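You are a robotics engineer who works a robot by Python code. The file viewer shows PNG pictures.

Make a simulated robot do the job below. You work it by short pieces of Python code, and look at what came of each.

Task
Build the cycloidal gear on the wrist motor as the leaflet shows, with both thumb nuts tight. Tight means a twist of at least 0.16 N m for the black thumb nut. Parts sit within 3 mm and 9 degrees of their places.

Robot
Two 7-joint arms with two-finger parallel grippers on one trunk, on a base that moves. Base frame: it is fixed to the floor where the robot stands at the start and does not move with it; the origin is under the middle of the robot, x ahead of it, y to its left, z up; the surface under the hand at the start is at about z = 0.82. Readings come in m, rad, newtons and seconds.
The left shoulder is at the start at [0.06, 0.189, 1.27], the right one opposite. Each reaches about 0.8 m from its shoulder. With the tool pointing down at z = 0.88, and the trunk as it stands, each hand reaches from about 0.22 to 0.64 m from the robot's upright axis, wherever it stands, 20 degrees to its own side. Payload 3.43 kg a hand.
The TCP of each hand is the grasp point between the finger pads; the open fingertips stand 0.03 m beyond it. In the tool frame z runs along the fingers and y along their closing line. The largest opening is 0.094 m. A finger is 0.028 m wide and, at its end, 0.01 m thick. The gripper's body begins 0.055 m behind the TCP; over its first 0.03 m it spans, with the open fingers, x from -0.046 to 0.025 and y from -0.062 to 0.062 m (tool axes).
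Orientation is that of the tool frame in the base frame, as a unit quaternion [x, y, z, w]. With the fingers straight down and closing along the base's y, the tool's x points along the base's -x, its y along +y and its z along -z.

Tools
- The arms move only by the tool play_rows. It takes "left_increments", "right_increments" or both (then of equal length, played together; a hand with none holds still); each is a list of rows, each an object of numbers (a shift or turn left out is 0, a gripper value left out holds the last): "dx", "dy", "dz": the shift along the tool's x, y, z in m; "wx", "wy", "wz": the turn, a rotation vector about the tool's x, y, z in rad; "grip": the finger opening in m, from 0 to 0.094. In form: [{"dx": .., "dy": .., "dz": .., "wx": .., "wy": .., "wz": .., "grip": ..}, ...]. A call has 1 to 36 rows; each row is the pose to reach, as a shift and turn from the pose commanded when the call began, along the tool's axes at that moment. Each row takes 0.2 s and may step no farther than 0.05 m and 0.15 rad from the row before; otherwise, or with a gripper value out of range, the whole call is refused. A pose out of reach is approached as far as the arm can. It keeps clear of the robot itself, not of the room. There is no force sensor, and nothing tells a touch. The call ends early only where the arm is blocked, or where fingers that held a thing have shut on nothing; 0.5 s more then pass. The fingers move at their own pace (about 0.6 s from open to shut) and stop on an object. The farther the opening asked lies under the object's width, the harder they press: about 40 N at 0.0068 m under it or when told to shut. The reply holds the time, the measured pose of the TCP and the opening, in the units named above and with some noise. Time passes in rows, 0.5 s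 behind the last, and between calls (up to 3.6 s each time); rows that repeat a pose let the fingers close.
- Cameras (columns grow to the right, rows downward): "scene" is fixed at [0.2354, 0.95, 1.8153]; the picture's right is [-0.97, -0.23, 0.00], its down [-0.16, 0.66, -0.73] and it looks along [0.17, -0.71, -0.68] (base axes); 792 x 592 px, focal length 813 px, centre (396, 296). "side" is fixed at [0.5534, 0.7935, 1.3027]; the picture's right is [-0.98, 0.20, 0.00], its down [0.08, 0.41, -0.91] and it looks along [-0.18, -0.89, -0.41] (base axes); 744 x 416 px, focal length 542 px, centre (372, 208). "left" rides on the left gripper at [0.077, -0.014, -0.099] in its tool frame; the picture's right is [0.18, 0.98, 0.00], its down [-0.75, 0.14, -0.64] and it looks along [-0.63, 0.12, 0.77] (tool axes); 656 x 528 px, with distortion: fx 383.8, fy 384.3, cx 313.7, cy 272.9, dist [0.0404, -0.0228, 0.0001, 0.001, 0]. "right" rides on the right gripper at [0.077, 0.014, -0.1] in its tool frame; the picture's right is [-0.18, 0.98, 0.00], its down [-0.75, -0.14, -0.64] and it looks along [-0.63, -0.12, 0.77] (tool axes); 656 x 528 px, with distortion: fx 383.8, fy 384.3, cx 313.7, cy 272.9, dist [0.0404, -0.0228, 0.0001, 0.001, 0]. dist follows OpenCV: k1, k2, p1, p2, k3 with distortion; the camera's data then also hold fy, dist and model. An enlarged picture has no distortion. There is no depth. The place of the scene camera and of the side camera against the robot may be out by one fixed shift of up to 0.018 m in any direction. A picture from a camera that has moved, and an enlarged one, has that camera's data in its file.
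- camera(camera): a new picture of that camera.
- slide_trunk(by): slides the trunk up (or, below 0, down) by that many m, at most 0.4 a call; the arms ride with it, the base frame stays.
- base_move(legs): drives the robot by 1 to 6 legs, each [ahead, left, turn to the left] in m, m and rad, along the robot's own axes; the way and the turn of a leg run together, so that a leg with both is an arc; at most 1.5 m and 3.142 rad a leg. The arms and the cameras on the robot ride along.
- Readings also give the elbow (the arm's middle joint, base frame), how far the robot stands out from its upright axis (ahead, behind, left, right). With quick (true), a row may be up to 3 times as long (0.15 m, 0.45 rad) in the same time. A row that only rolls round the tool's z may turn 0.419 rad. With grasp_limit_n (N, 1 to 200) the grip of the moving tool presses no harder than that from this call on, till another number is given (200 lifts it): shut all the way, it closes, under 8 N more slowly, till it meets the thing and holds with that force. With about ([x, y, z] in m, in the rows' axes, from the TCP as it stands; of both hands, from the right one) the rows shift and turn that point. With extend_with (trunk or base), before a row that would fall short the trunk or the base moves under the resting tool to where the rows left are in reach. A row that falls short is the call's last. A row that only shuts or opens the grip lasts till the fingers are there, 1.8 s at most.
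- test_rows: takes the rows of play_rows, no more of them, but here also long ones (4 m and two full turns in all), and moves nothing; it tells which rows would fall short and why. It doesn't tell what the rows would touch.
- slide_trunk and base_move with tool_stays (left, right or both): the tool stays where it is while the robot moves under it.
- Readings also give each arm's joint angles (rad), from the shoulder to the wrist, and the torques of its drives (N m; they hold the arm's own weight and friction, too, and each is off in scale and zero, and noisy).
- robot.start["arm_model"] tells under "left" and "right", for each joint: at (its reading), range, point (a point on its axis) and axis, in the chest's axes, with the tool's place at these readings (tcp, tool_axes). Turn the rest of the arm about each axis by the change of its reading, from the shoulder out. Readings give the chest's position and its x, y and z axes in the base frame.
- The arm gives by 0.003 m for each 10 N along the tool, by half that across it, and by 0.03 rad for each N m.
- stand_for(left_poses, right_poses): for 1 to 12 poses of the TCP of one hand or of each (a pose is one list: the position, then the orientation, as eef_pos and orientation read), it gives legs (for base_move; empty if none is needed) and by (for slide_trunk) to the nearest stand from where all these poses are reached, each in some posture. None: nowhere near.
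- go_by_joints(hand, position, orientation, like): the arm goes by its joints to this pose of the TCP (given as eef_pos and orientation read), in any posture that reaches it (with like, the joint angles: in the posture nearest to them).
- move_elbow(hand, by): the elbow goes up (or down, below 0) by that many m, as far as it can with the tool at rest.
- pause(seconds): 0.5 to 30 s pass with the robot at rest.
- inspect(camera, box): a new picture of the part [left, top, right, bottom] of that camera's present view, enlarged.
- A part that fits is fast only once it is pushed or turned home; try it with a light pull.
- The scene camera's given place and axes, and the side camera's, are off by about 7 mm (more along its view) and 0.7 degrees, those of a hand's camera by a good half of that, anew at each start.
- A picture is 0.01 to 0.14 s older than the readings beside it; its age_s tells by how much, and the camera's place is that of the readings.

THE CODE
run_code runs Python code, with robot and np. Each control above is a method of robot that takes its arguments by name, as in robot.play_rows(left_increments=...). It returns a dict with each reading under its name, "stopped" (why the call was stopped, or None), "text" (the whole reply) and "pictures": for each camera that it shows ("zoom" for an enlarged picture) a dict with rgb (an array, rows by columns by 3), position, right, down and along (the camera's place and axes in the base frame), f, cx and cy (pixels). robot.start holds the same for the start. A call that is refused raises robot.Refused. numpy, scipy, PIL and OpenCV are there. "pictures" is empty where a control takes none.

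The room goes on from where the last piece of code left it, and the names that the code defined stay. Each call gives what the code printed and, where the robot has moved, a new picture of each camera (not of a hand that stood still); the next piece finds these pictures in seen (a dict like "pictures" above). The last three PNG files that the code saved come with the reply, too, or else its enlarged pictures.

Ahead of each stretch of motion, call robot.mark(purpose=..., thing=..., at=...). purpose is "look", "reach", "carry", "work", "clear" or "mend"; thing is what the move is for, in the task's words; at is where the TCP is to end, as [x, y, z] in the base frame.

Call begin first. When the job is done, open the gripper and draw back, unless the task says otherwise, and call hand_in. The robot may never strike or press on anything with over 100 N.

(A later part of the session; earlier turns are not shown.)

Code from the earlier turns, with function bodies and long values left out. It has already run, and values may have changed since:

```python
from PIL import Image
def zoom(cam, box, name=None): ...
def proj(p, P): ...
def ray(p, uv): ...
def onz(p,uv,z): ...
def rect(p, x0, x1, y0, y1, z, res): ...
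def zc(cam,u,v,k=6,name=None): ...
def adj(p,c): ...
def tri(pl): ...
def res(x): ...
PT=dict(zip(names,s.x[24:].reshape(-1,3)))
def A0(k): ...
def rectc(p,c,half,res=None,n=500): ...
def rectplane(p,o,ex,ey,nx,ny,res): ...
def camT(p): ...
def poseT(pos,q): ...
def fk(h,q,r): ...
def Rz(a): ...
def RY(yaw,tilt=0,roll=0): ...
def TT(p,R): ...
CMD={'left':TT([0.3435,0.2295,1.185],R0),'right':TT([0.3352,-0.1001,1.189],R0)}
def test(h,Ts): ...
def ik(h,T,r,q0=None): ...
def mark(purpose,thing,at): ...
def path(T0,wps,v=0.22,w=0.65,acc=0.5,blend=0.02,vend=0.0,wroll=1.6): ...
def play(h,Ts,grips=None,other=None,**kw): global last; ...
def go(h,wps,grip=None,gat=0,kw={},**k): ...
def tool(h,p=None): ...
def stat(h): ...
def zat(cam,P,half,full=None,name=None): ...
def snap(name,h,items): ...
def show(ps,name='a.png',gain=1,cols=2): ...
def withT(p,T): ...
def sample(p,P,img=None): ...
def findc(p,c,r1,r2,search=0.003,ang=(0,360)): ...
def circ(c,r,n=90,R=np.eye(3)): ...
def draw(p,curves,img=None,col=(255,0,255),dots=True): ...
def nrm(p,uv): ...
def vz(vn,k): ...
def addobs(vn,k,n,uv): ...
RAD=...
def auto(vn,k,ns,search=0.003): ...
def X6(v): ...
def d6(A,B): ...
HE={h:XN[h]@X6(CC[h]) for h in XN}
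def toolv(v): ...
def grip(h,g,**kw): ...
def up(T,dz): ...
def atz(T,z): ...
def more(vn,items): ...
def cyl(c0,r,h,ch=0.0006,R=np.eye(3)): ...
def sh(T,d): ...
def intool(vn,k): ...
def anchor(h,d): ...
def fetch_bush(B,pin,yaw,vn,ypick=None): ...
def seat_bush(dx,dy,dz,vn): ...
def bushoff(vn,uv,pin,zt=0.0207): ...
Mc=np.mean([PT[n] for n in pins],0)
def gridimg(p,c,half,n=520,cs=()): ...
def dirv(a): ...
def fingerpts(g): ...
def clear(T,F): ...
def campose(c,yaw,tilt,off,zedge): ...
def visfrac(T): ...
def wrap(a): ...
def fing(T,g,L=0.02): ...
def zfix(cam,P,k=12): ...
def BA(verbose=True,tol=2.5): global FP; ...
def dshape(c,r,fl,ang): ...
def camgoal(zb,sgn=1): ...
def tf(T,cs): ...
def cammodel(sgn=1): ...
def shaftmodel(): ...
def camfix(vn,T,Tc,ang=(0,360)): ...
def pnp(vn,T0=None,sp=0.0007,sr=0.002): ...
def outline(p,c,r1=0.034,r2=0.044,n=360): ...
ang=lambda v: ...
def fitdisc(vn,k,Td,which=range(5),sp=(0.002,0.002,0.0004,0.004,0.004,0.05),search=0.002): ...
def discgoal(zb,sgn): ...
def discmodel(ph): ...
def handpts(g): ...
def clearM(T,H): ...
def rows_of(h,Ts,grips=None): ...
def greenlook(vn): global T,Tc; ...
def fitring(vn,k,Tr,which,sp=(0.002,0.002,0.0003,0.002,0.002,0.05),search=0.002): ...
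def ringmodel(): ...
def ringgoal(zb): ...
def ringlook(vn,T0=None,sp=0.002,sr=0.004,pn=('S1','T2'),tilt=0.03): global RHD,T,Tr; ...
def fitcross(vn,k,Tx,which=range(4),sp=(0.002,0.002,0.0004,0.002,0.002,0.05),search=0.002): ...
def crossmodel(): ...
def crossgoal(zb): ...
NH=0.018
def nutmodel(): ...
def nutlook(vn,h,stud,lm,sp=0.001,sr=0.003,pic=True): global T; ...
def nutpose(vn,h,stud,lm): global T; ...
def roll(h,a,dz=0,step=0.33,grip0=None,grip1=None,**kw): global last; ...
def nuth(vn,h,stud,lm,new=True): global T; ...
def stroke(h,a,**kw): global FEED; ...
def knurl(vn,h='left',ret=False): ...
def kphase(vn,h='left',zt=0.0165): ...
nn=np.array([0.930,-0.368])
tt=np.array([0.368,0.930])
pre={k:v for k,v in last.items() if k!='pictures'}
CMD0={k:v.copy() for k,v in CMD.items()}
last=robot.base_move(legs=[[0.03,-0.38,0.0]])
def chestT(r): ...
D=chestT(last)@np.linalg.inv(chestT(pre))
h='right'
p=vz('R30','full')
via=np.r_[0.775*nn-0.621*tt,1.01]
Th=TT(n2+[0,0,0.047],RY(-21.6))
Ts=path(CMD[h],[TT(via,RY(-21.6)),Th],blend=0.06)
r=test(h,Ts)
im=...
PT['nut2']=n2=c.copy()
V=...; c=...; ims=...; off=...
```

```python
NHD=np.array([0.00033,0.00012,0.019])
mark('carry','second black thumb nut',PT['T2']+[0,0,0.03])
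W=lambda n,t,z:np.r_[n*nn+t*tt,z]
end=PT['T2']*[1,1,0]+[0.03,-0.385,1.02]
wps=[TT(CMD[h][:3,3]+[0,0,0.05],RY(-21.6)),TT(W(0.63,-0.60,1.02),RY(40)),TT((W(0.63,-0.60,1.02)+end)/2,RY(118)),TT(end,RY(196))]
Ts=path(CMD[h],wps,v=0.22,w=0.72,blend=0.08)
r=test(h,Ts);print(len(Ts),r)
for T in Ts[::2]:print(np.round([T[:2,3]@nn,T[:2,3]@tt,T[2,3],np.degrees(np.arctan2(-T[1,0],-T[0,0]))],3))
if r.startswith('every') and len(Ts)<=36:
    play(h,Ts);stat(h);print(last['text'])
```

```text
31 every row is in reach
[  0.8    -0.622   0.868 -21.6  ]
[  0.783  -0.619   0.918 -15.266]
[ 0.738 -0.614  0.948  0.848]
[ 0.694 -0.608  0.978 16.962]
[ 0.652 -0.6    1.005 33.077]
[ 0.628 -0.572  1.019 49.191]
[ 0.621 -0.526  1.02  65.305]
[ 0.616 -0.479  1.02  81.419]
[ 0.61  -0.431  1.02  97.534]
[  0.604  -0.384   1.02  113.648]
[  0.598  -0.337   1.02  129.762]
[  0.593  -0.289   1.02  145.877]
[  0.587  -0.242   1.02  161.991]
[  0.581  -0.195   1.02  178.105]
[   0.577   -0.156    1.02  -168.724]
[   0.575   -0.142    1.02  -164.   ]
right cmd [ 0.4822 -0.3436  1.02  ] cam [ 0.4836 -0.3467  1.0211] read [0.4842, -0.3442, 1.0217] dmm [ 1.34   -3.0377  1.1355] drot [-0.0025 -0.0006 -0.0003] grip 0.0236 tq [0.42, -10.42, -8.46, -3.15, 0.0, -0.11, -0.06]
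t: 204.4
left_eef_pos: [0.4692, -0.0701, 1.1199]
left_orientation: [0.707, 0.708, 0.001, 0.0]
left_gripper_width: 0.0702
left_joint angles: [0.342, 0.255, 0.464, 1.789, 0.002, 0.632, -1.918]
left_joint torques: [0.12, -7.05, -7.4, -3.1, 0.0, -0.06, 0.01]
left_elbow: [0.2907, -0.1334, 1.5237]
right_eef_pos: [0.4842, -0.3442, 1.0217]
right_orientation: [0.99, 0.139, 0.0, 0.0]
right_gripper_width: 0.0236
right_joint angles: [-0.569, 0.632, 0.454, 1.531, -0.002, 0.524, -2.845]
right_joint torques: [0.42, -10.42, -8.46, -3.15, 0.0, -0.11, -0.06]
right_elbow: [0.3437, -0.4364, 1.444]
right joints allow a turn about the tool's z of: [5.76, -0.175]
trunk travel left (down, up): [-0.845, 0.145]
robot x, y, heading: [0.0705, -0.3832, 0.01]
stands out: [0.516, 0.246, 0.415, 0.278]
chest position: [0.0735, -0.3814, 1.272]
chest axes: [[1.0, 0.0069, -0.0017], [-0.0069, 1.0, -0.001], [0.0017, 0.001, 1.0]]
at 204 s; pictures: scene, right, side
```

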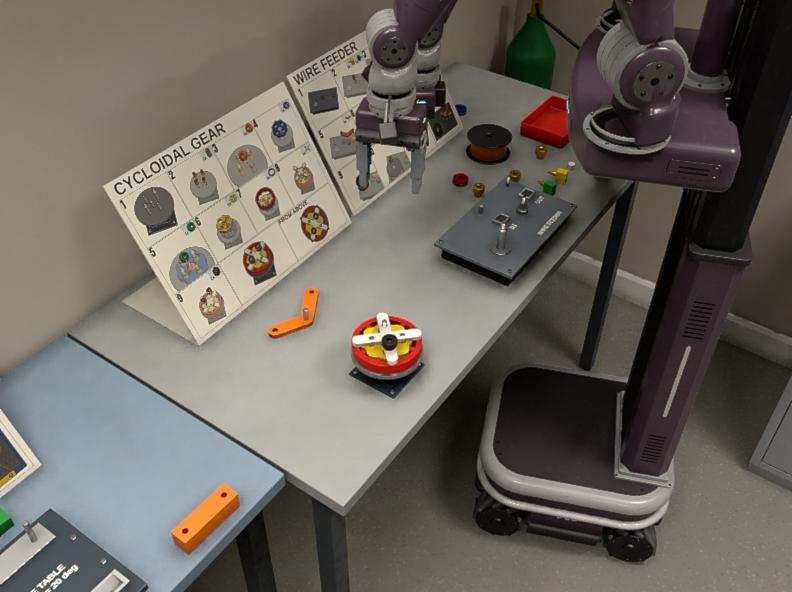

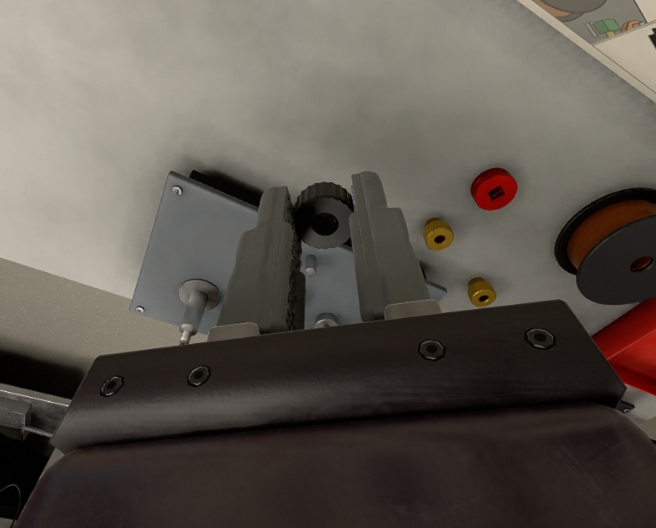

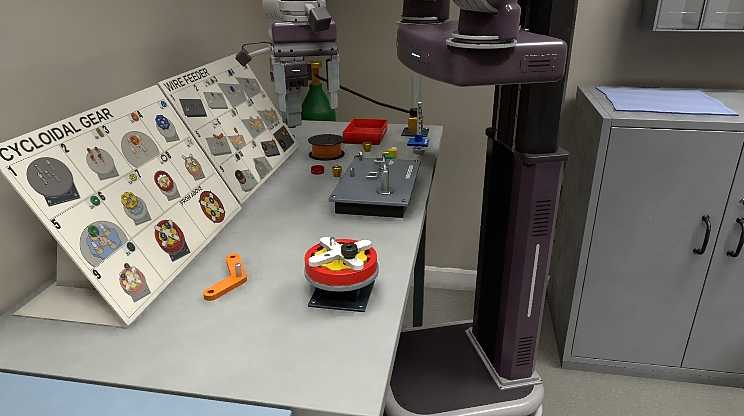

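```python
pre={k:v for k,v in last.items() if k!='pictures'};CMD0={k:v.copy() for k,v in CMD.items()}
last=robot.base_move(legs=[[-0.028,0.385,0.0]]);print(last['text'])
D=chestT(last)@np.linalg.inv(chestT(pre));print(D)
for hh in['left','right']:
    print(hh,np.round(d6(poseT(last[hh+'_eef_pos'],last[hh+'_orientation']),D@CMD0[hh])*1000,1),np.round(d6(tool(hh),D@CMD0[hh])*1000,1),np.round(d6(poseT(pre[hh+'_eef_pos'],pre[hh+'_orientation']),CMD0[hh])*1000,1))
    CMD[hh]=D@CMD0[hh]
V=snap('R34',h,{'n':(CMD[h][:3,3]-[0,0,0.024],0.025),'m':(Mc+[0,0,0.03],0.05)});V['T']=tool(h,V['full'])@HE[h]
im=auto('R34','m',['S1','S2','T2'],0.006);T=pnp('R34',sp=0.003,sr=0.005)
c=findc(vz('R34','n'),(T@np.r_[NHD,1])[:3],*RAD['n'],search=0.003);print('nut in tool',(c-T[:3,3])@T[:3,:3]*1000)
show([im,draw(vz('R34','n'),tf(TT(c,np.eye(3)),nutmodel()))],'a.png',1.3)
```

```text
t: 207.0
left_eef_pos: [0.4386, 0.3124, 1.1187]
left_orientation: [0.707, 0.707, 0.001, -0.001]
left_gripper_width: 0.0702
left_joint angles: [0.339, 0.253, 0.464, 1.791, 0.0, 0.632, -1.916]
left_joint torques: [0.26, -6.64, -7.28, -3.01, 0.06, -0.08, 0.05]
left_elbow: [0.2562, 0.2492, 1.524]
right_eef_pos: [0.4548, 0.0383, 1.0217]
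right_orientation: [0.99, 0.138, 0.0, -0.001]
right_gripper_width: 0.0236
right_joint angles: [-0.567, 0.632, 0.454, 1.531, 0.0, 0.524, -2.845]
right_joint torques: [-0.47, -9.69, -8.78, -3.84, -0.04, -0.02, -0.09]
right_elbow: [0.3138, -0.0494, 1.4444]
trunk travel left (down, up): [-0.845, 0.145]
robot x, y, heading: [0.0407, 0.0016, 0.008]
stands out: [0.516, 0.247, 0.411, 0.28]
chest position: [0.0431, -0.0006, 1.2726]
chest axes: [[1.0, 0.0065, -0.0019], [-0.0065, 1.0, 0.001], [0.0019, -0.0009, 1.0]]
[[ 1.      0.0004  0.     -0.0302]
 [-0.0004  1.      0.      0.3808]
 [ 0.      0.      1.      0.    ]
 [ 0.      0.      0.      1.    ]]
left [ 0.2 -0.2 -1.3  2.8  0.  -6.5] [ 0.4 -2.6 -0.4  2.  -1.5 -5.7] [ 0.5 -2.  -0.1  1.4 -1.4 -5.5]
right [ 3.   1.3  1.7  2.   0.3 -1.8] [ 1.8  0.   1.3  1.6  0.3 -0.9] [ 2.  -0.6  1.7  0.   0.  -0.3]
R34 S1 [-0.0326 -1.1203]
R34 S2 [-0.0966 -1.1144]
R34 T2 [-0.0673 -1.0951]
pnp [ 1.9891  1.0794  1.4987  1.7773  0.4291 -1.2955] res [-0.   0.1  0.1 -0.  -0.1 -0. ]
nut in tool [ 0.3369  0.1307 19.    ]
at 207 s; pictures: scene, right, left, side, a.png
```

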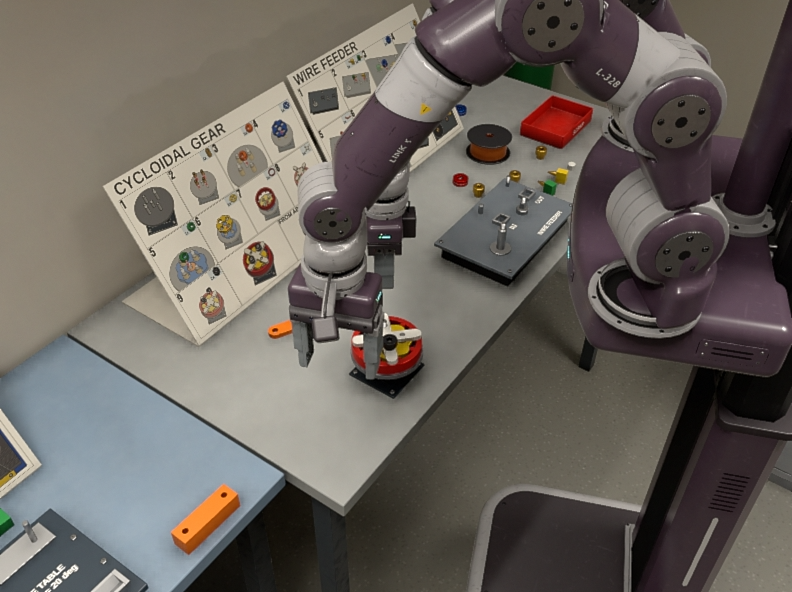

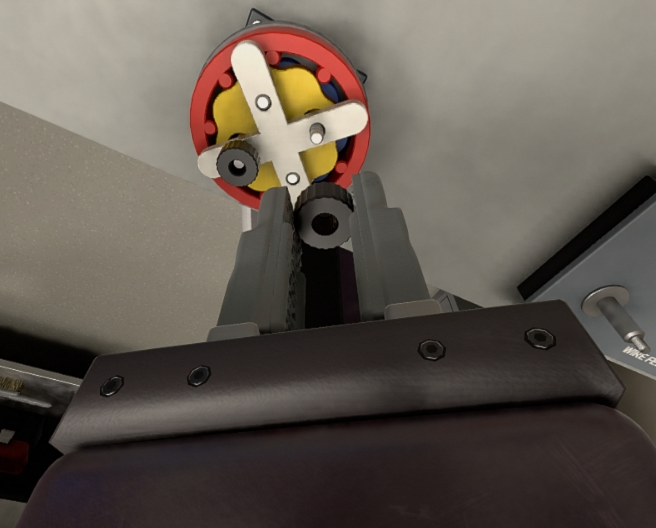

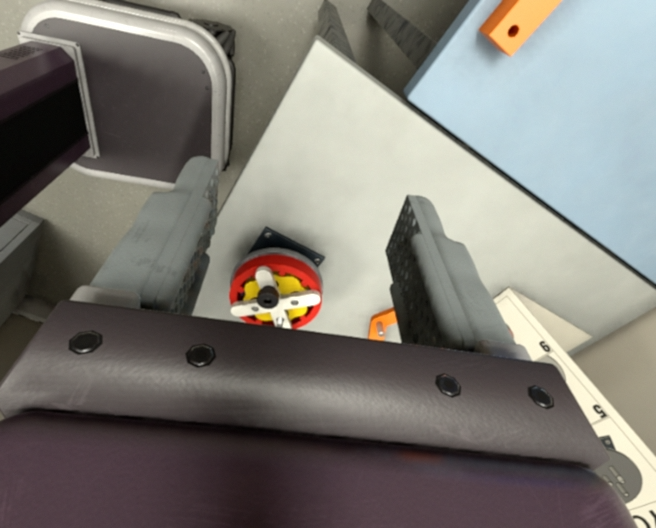

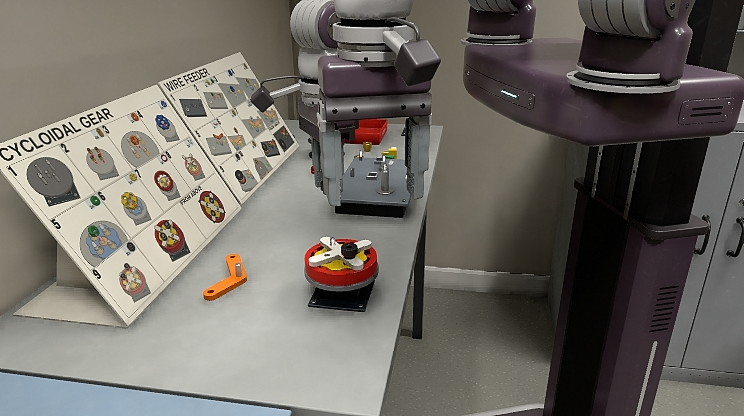

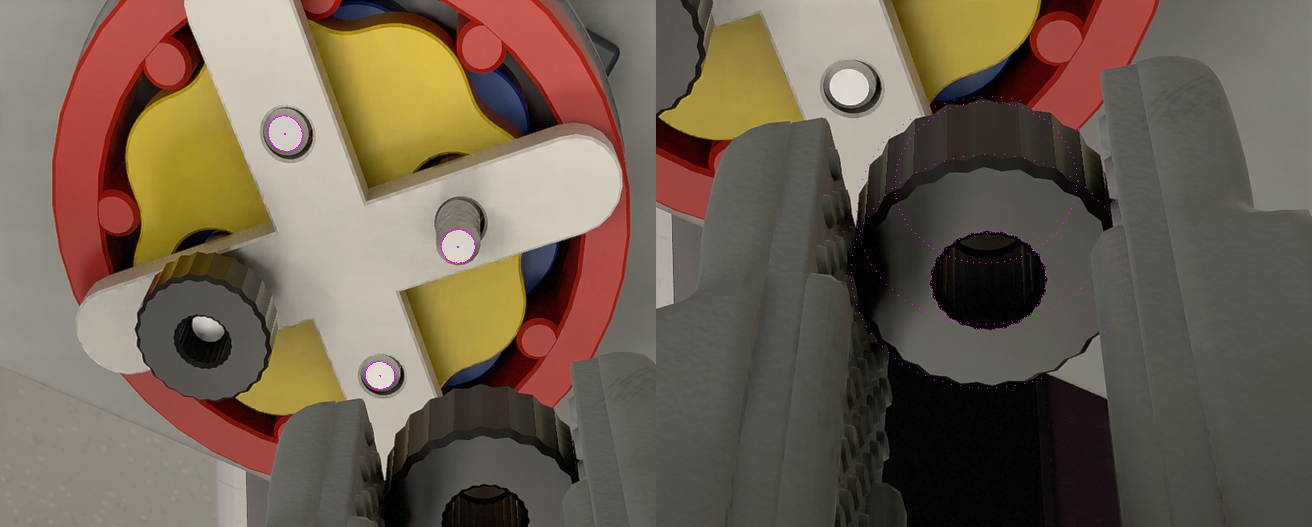

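```python
p=vz('R34','m');c=findc(p,np.r_[PT['T1'][:2],0.9162],*RAD['n']);d=c-p['position'];t=(PT['T1'][:2]-p['position'][:2])@d[:2]/(d[:2]@d[:2]);PT['n1']=p['position']+t*d;print('n1',PT['n1'],c)
PT['n1']=c
NHD=np.array([0.00034,0.00013,0.019])
anchor(h,[0.002,0.001,0.0014,0,0,0])
Rn=RY(196)
def atnut(dz,R=None):
    R=Rn if R is None else R
    return TT(PT['T2']+[0,0,NH+dz]-R@NHD,R)
go(h,[atnut(0.007)],v=0.12);stat(h)
nutlook('R35',h,'T2',['S2','n1'],sp=0.002)
```

```text
n1 [0.4328 0.0863 0.9166] [0.4326 0.0863 0.9162]
right cmd [0.4519 0.0414 0.9537] cam [0.4523 0.0412 0.9546] read [0.4522, 0.0446, 0.9541] dmm [ 0.4501 -0.2009  0.8884] drot [-0.0011 -0.0002 -0.002 ] grip 0.0236 tq [0.37, -10.7, -8.35, -2.85, -0.08, -0.06, -0.06]
R35 S2 [ 0.224 -2.142]
R35 n1 [ 0.468 -2.298]
pnp [ 0.1052  2.0707  0.9291 -0.2499 -0.021  -1.5707] res [ 0.  -0.  -0.1  0.1]
nut bottom - stud top [0.1055 2.0654 7.9291]
at 209 s; pictures: scene, right, left, side, a.png
```

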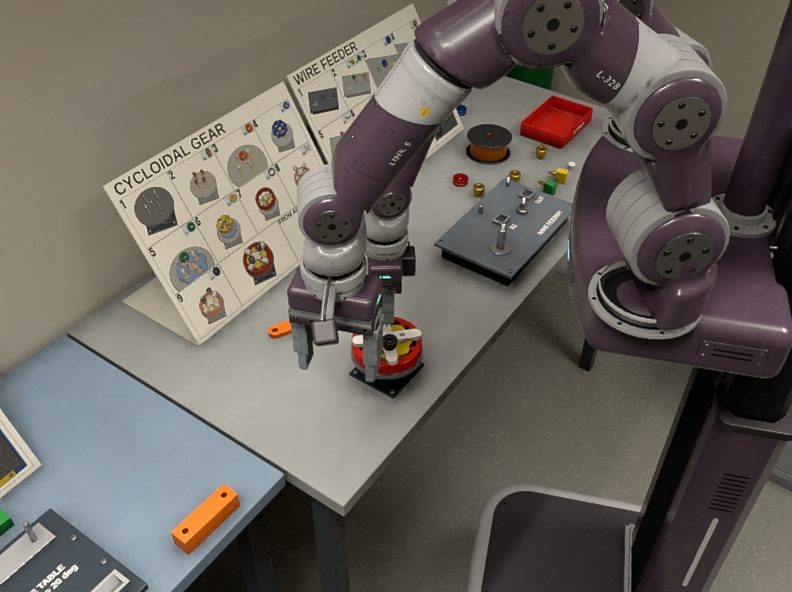

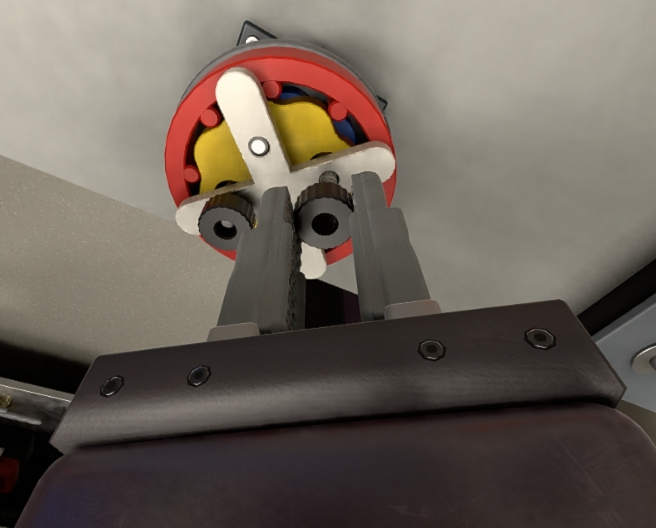

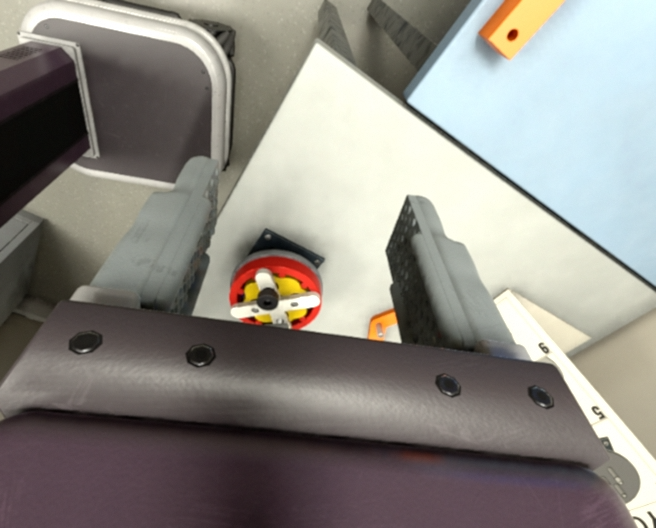

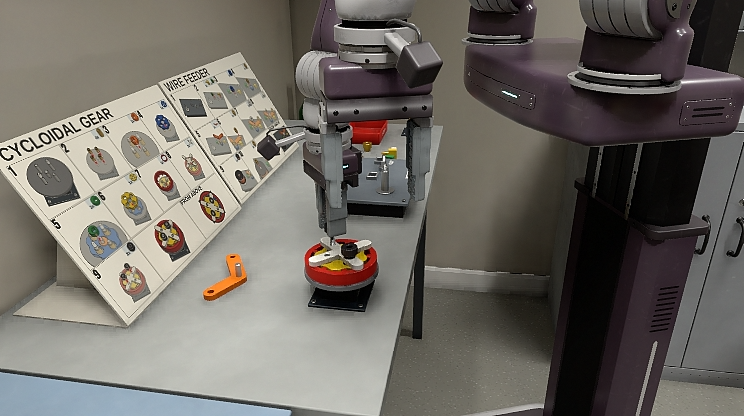

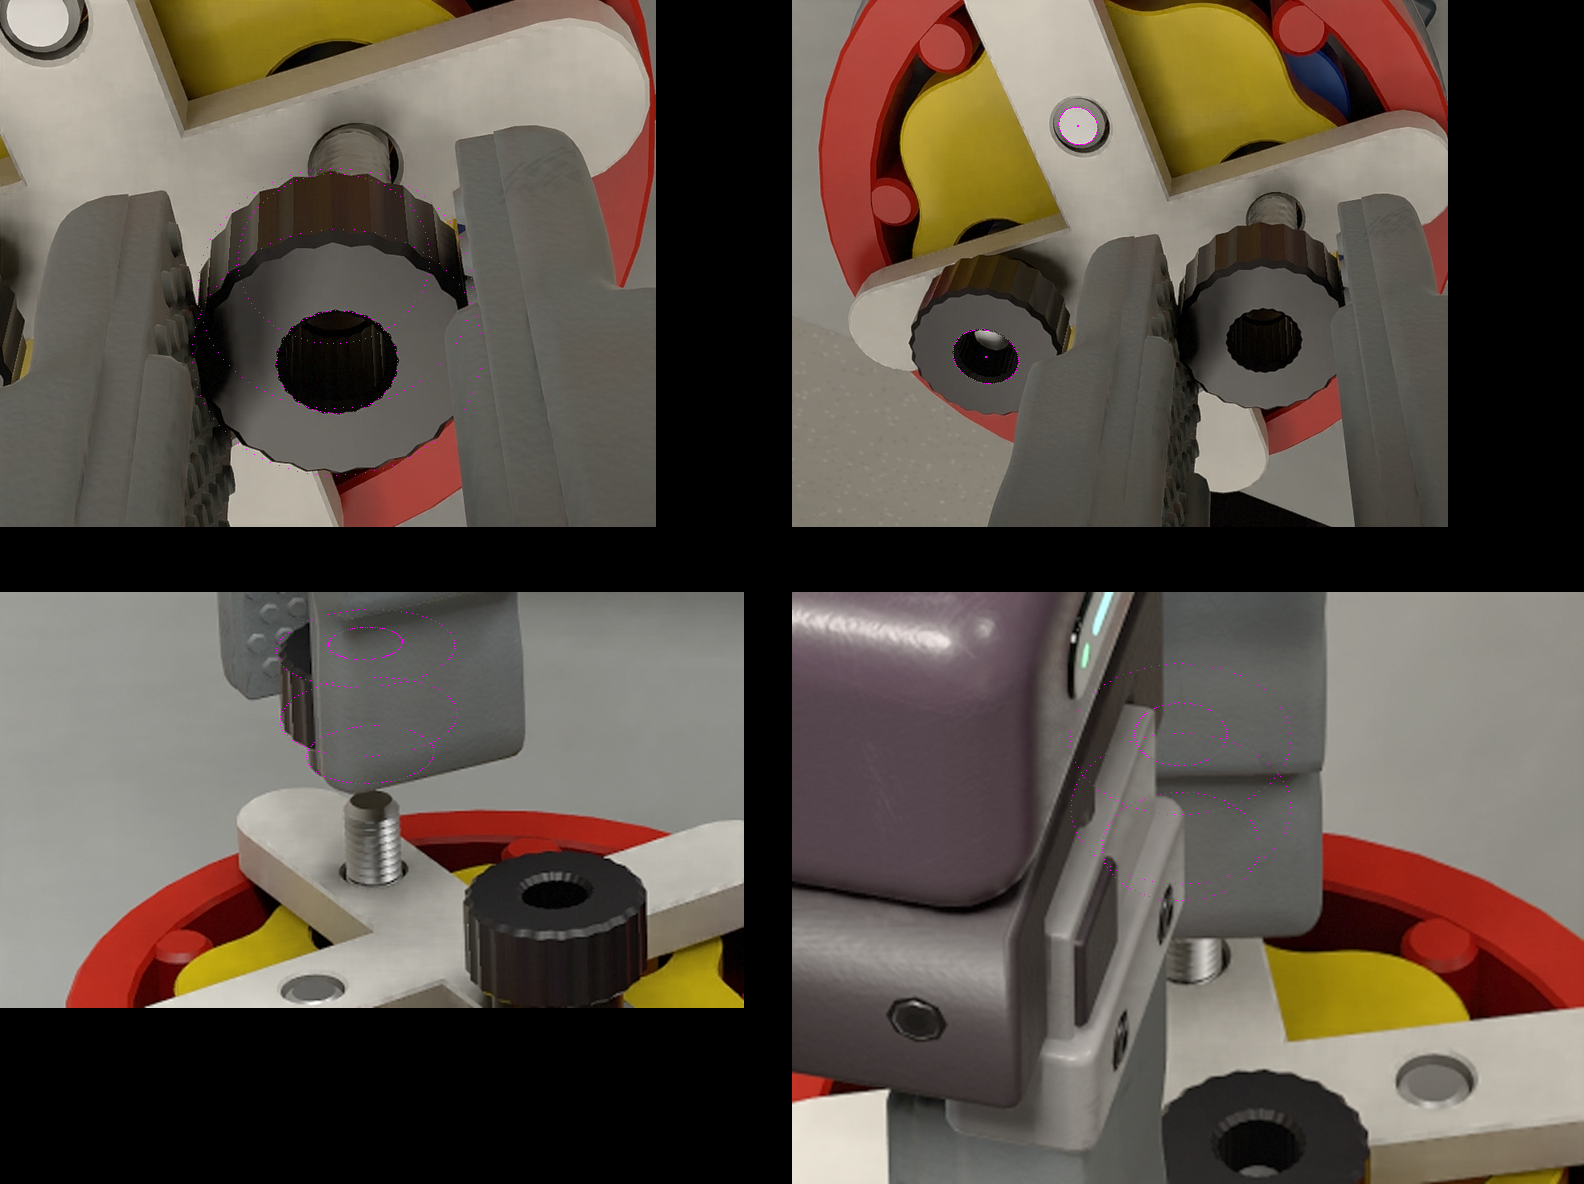

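```python
anchor(h,[-0.0001,0.002,0.0008,0,0,0])
go(h,[atnut(0.0012)],v=0.04);stat(h)
nutlook('R36',h,'T2',['S2','n1'],sp=0.002)
```

```text
right cmd [0.4519 0.0414 0.9479] cam [0.4521 0.0385 0.9448] read [0.4518, 0.0399, 0.9457] dmm [ 0.2573 -2.8777 -3.1162] drot [-0.0026  0.0009 -0.0004] grip 0.0236 tq [0.28, -11.05, -8.04, -2.71, -0.06, -0.13, -0.06]
R36 S2 [-0.7701  1.0726]
R36 n1 [-1.253   1.1681]
pnp [ 0.0553 -0.7715 -1.6177 -0.8967  1.1046 -1.1186] res [ 0.1 -0.1 -0.2  0.1]
nut bottom - stud top [ 0.0343 -0.789  -0.4181]
at 210 s; pictures: scene, right, side, a.png
```

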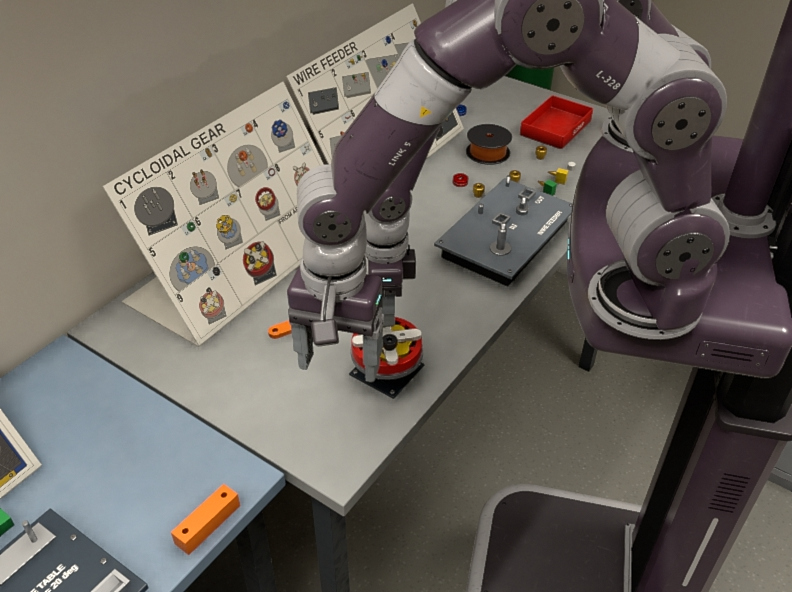

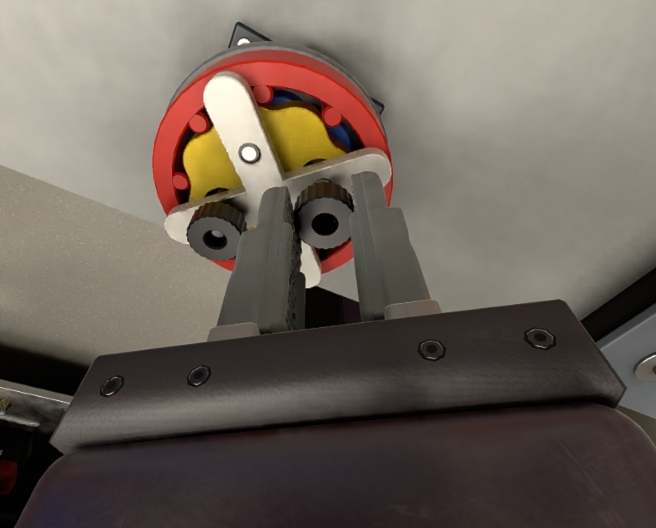

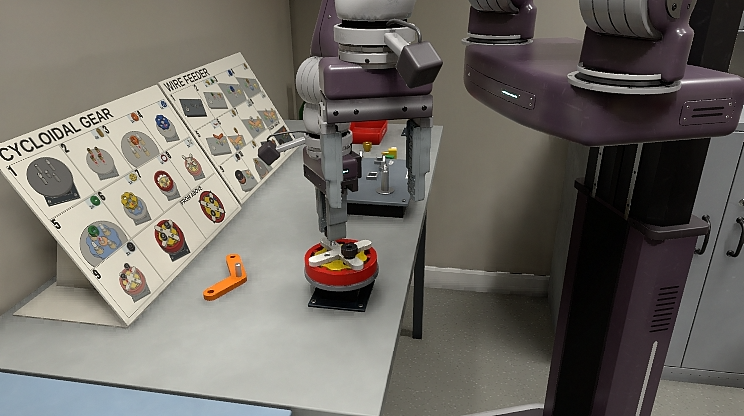

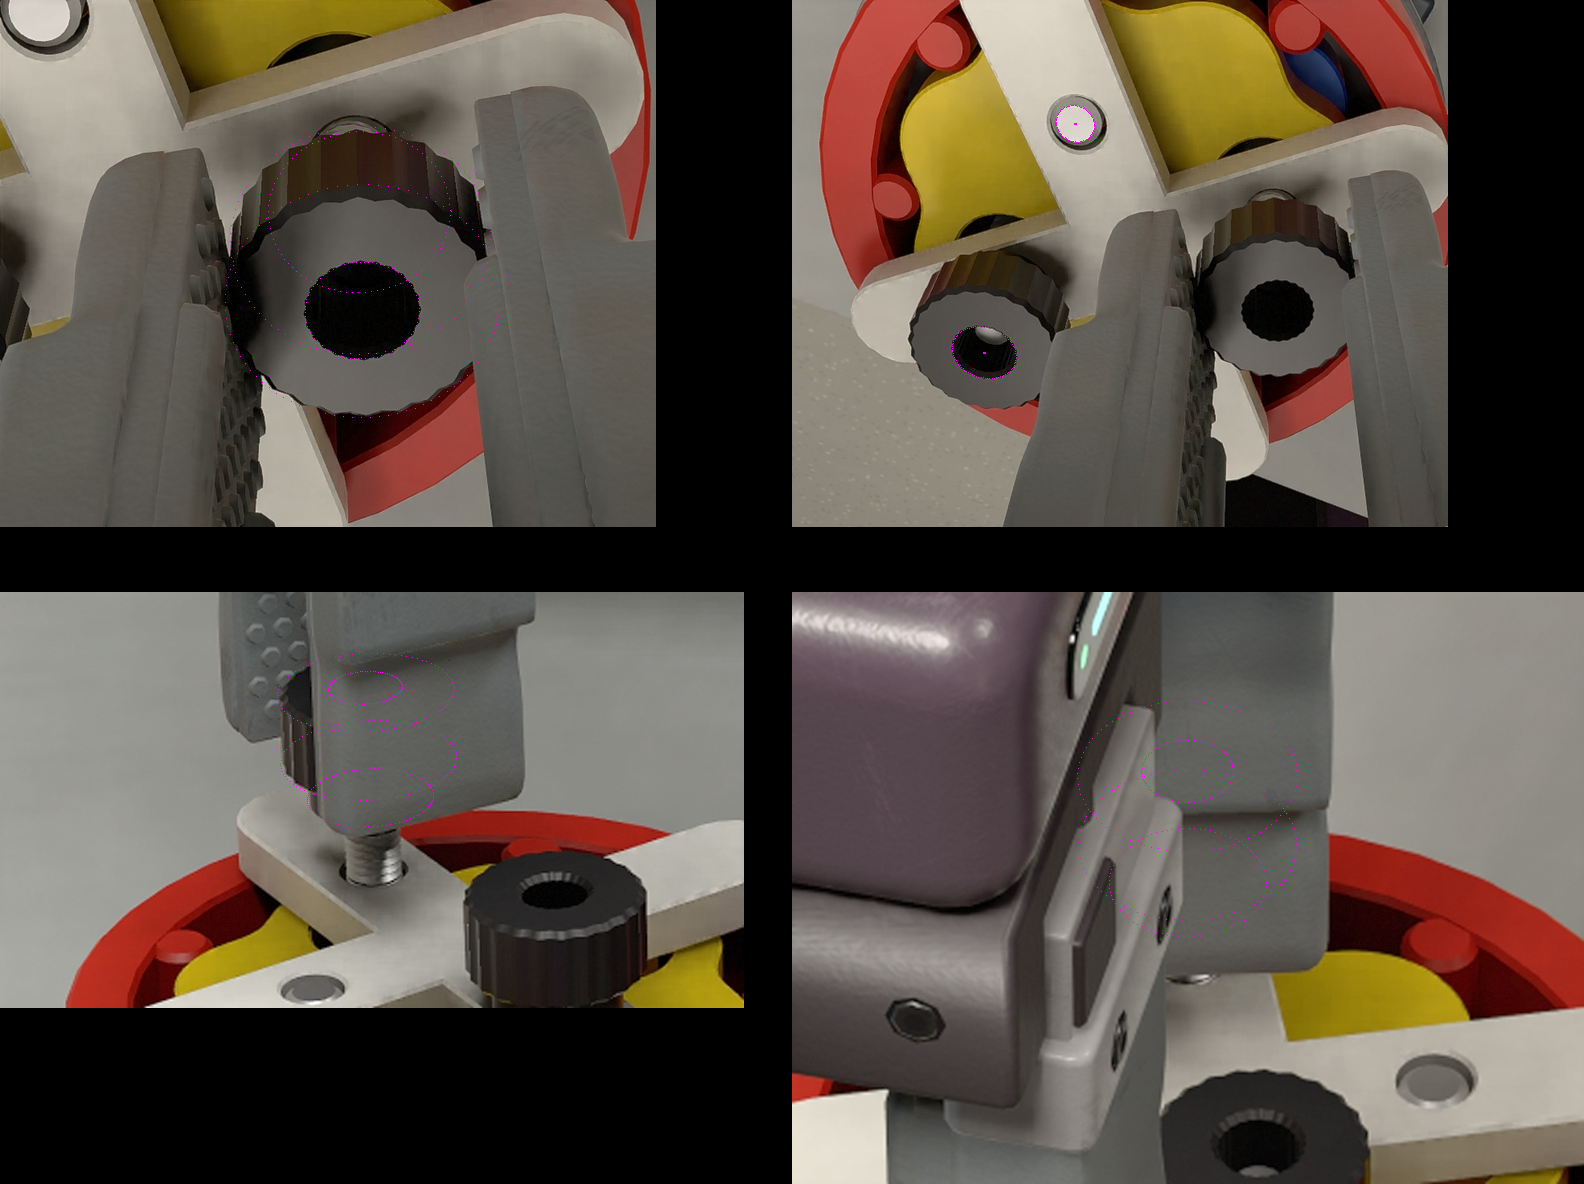

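```python
anchor(h,[-0.0002,-0.0006,-0.0008,0,0,0])
go(h,[atnut(-0.001),atnut(-0.0075)],v=0.02,blend=0.001);stat(h)
nutlook('R37',h,'T2',['S2','n1'],sp=0.002)
Image.open('a.png').save('b.png')
nuth('R37',h,'T2',['S2','n1'],new=False)
```

```text
right cmd [0.4519 0.0414 0.9392] cam [0.4528 0.0395 0.9408] read [0.4523, 0.0406, 0.9413] dmm [ 0.9112 -1.9003  1.6545] drot [-0.0003 -0.0018 -0.0023] grip 0.0236 tq [0.68, -8.76, -6.5, -2.1, 0.04, 0.27, -0.1]
R37 S2 [ 0.5127 -0.2573]
R37 n1 [ 1.0945 -0.5103]
pnp [ 0.2685 -0.0168  1.9463  0.1978 -1.391  -1.5884] res [-0.1  0.   0.   0. ]
nut bottom - stud top [ 0.2949 -0.0136 -5.5532]
R37 S2 [ 0.5127 -0.2573]
R37 n1 [ 1.0945 -0.5103]
pnp [ 0.2685 -0.0168  1.9463  0.1978 -1.391  -1.5884] res [-0.1  0.   0.   0. ]
nut bottom - stud top [ 0.0077 -0.0554 -6.2241] in tool [ 0.0514  0.0913 19.6704]
at 211 s; pictures: scene, right, side, b.png, a.png
```

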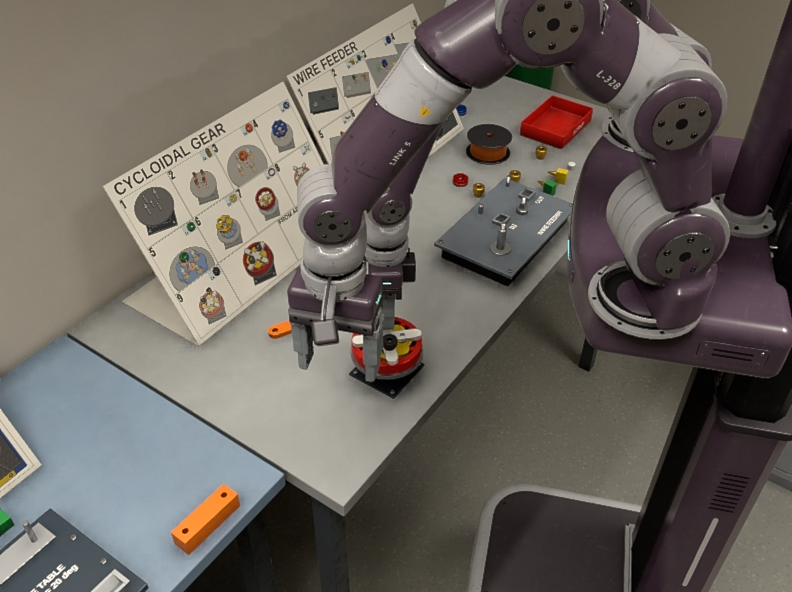

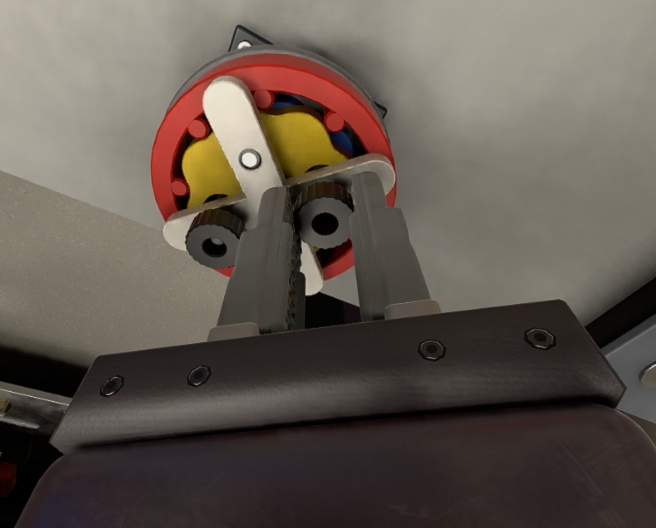

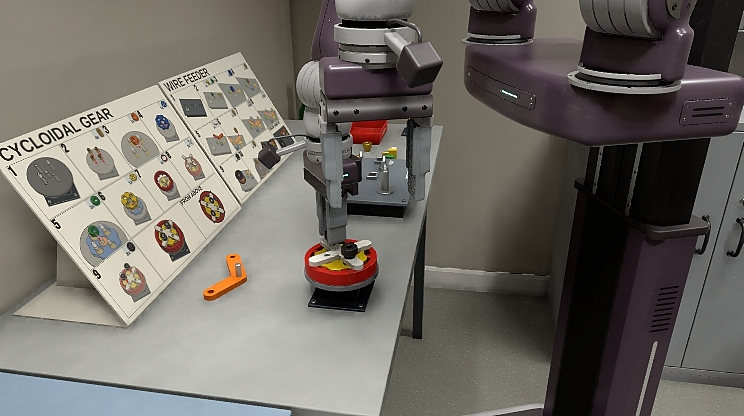

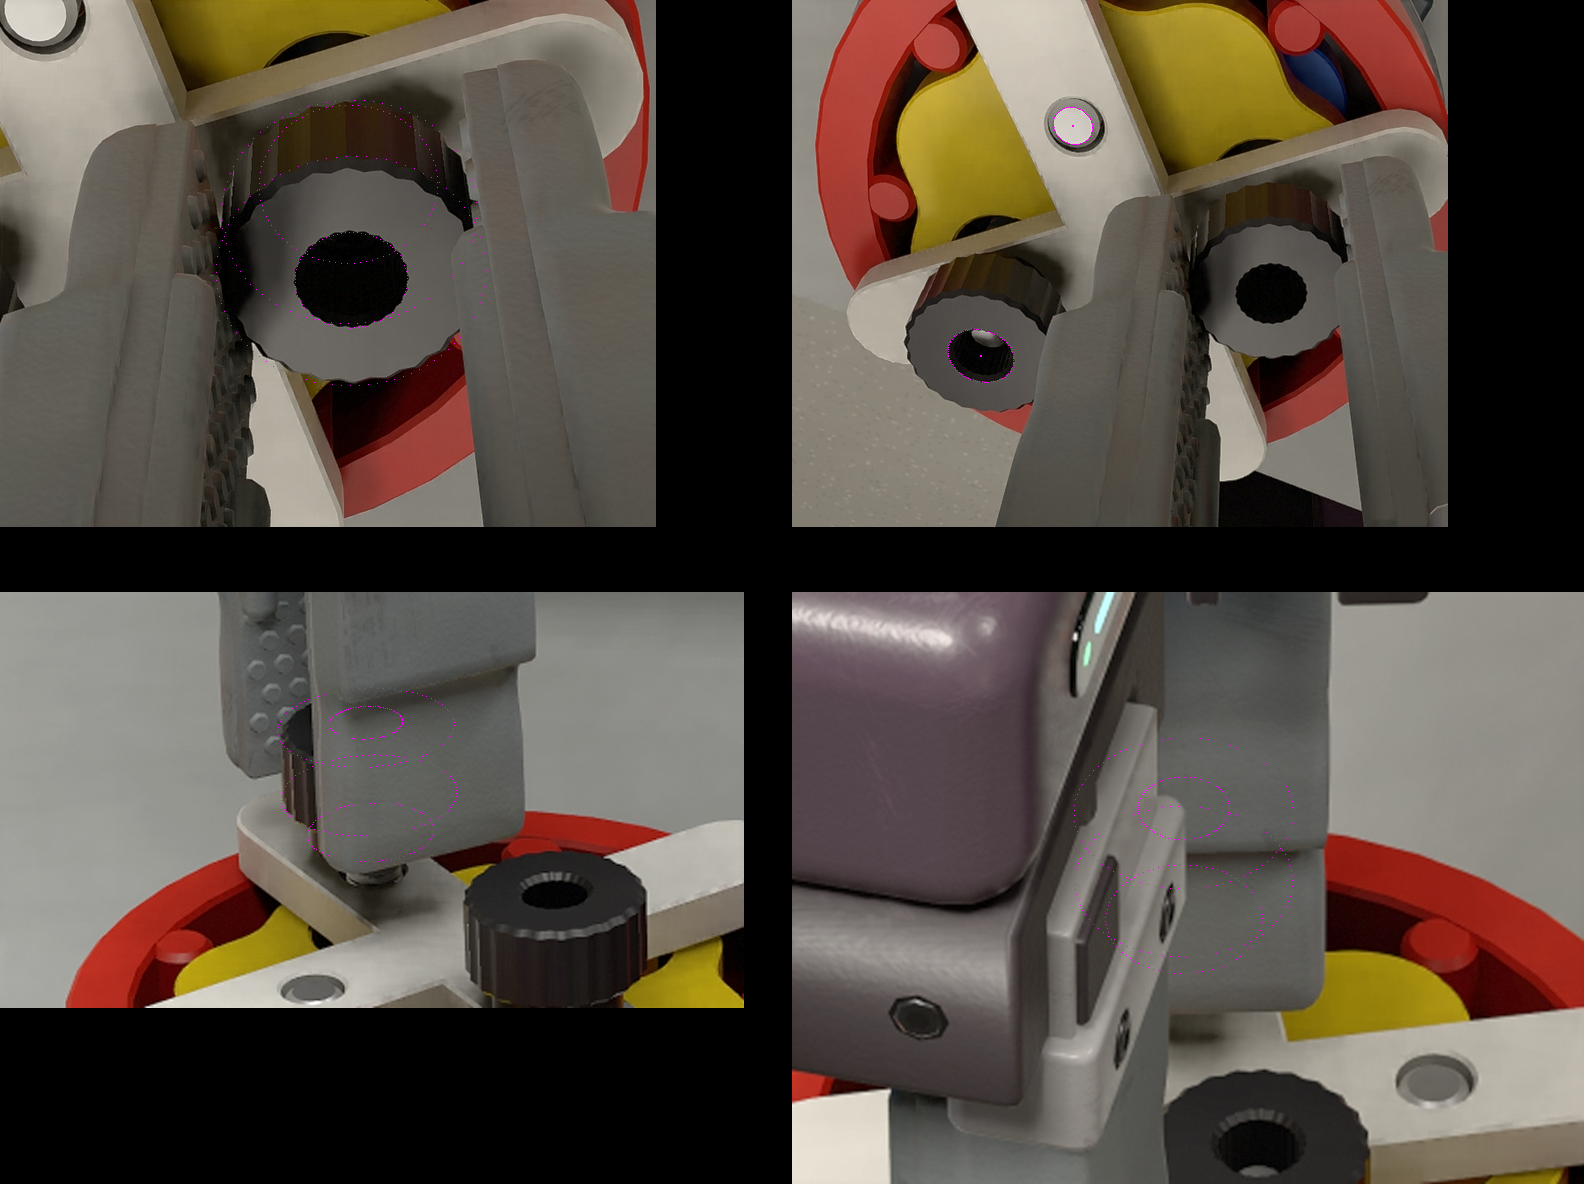

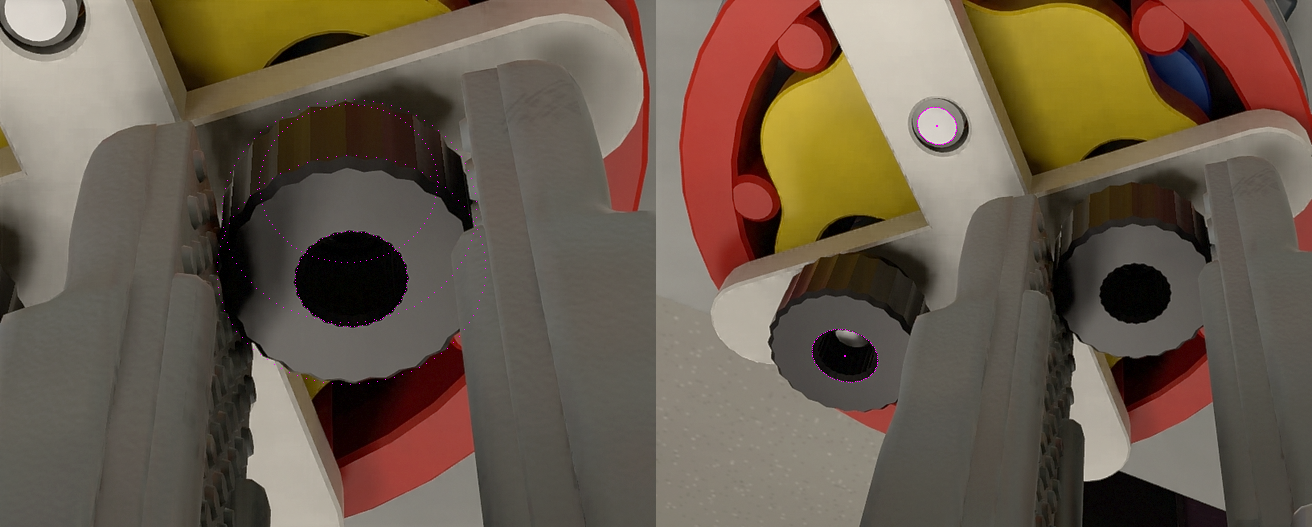

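```python
mark('work','second black thumb nut',CMD[h][:3,3]-[0,0,0.005])
stroke(h,5.68,step=0.38);stat(h)
print(last['text'])
nuth('R38',h,'T2',['S2','n1'])
```

```text
right cmd [0.4519 0.0414 0.938 ] cam [0.4517 0.0401 0.9394] read [0.4521, 0.042, 0.9397] dmm [-0.1366 -1.285   1.3863] drot [ 0.001   0.0018 -0.0009] grip 0.0236 tq [0.99, -9.6, -7.16, -2.74, -0.04, -0.35, -0.02]
t: 214.2
left_eef_pos: [0.439, 0.3135, 1.1194]
left_orientation: [0.707, 0.708, 0.001, 0.0]
left_gripper_width: 0.0702
left_joint angles: [0.342, 0.257, 0.464, 1.787, 0.0, 0.632, -1.918]
left_joint torques: [0.0, -6.68, -7.3, -3.25, 0.01, -0.04, 0.01]
left_elbow: [0.2597, 0.2474, 1.5189]
right_eef_pos: [0.4521, 0.042, 0.9397]
right_orientation: [0.904, 0.428, -0.001, -0.001]
right_gripper_width: 0.0236
right_joint angles: [-0.569, 0.826, 0.527, 1.389, 0.007, 0.4, 2.829]
right_joint torques: [0.99, -9.6, -7.16, -2.74, -0.04, -0.35, -0.02]
right_elbow: [0.3374, -0.036, 1.3795]
right joints allow a turn about the tool's z of: [0.175, -5.76]
trunk travel left (down, up): [-0.845, 0.145]
robot x, y, heading: [0.0407, 0.0015, 0.008]
stands out: [0.498, 0.247, 0.415, 0.278]
chest position: [0.0415, 0.0019, 1.2726]
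chest axes: [[1.0, 0.0065, -0.001], [-0.0065, 1.0, -0.0011], [0.001, 0.0011, 1.0]]
R38 S2 [0.3422 0.3259]
R38 n1 [0.8908 0.0992]
pnp [ 0.2712 -0.019   1.8005  0.4636  1.564  -0.2672] res [ 0.6  0.3 -0.6 -0.3]
nut bottom - stud top [-0.0216  0.0237 -7.4378] in tool [ 0.0657  0.0762 19.6082]
at 214 s; pictures: scene, right, side, a.png
```

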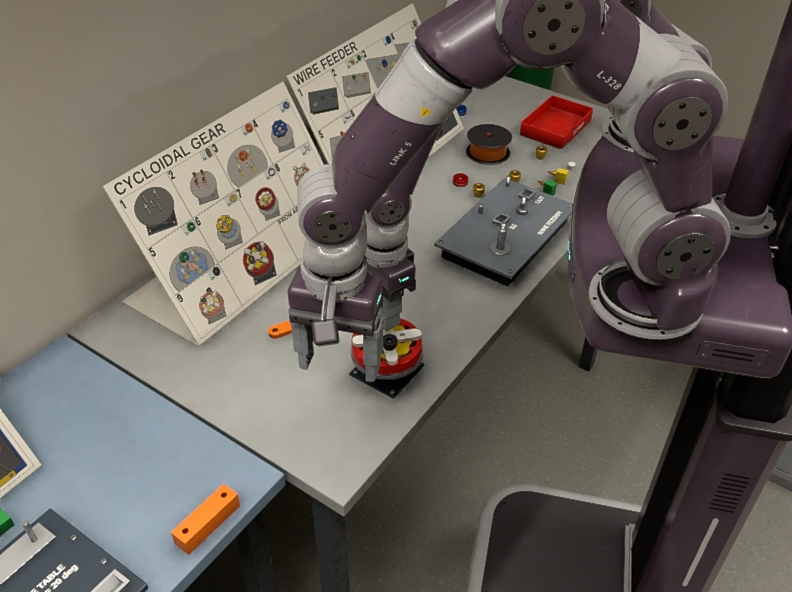

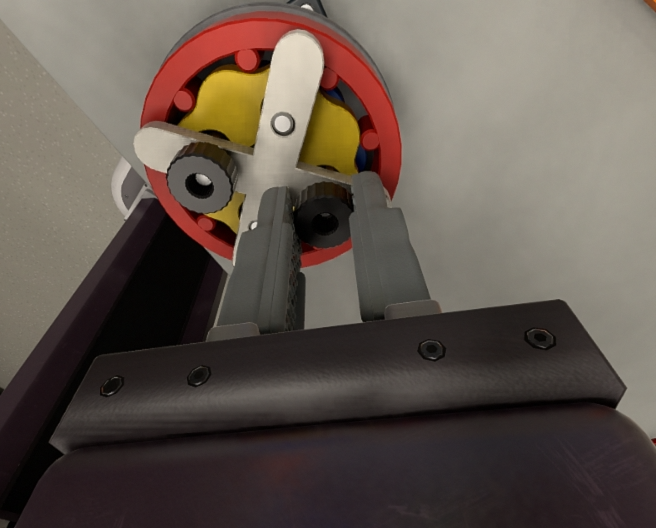

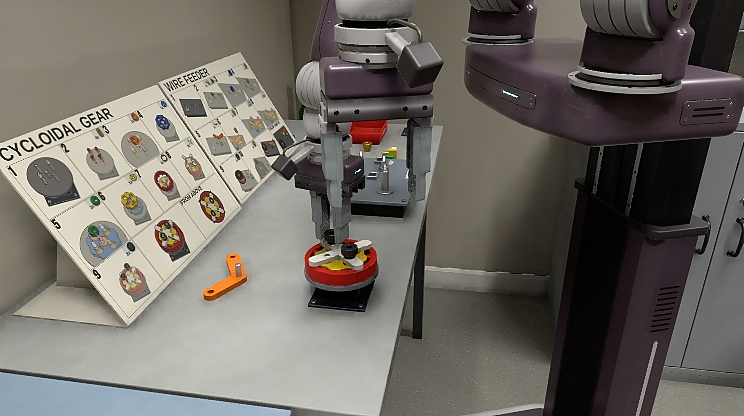

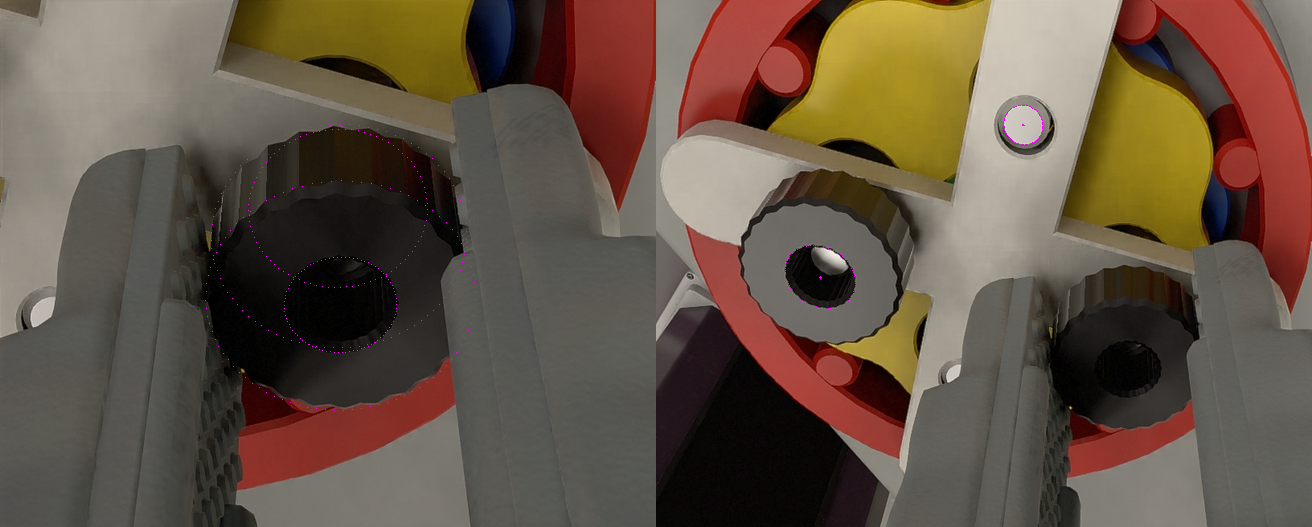

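```python
roll(h,-5.68,step=0.41,grip0=0.033,grip1=0.0);stat(h)
nuth('R39',h,'T2',['S2','n1'])
Image.open('a.png').save('b.png')
if not last['stopped'] and 0.023<last['right_gripper_width']<0.025:
    stroke(h,5.68,step=0.38);stat(h)
    nuth('R40',h,'T2',['S2','n1'])
```

```text
right cmd [0.4519 0.0414 0.938 ] cam [0.4512 0.0398 0.9368] read [0.4525, 0.0409, 0.9383] dmm [-0.6143 -1.638  -1.2237] drot [ 0.0007  0.0033 -0.0043] grip 0.0237 tq [1.06, -10.55, -8.59, -3.08, -0.06, 0.02, -0.11]
R39 S2 [-0.381   0.0719]
R39 n1 [-0.4187 -0.0946]
pnp [ 0.3055 -0.0078 -0.0535  0.1668  2.72   -4.2426] res [ 0.1 -0.1 -0.2  0.1]
nut bottom - stud top [ 0.0037 -0.0278 -7.4059] in tool [ 0.0903  0.0818 17.7221]
right cmd [0.4519 0.0414 0.9369] cam [0.4526 0.0397 0.9358] read [0.4526, 0.0411, 0.9364] dmm [ 0.7316 -1.7379 -1.0927] drot [-0.0031  0.0016 -0.0001] grip 0.0237 tq [1.51, -10.34, -8.24, -3.23, -0.13, 0.0, -0.04]
R40 S2 [-0.2245  0.0669]
R40 n1 [-0.2367 -0.0114]
pnp [ 0.2295  0.0036 -0.0234 -1.4681  1.2713 -0.2175] res [ 0.3  0.1 -0.4 -0.1]
nut bottom - stud top [-0.0228  0.0249 -8.4342] in tool [ 0.0967  0.0924 17.6506]
at 223 s; pictures: scene, right, side, b.png, a.png
```

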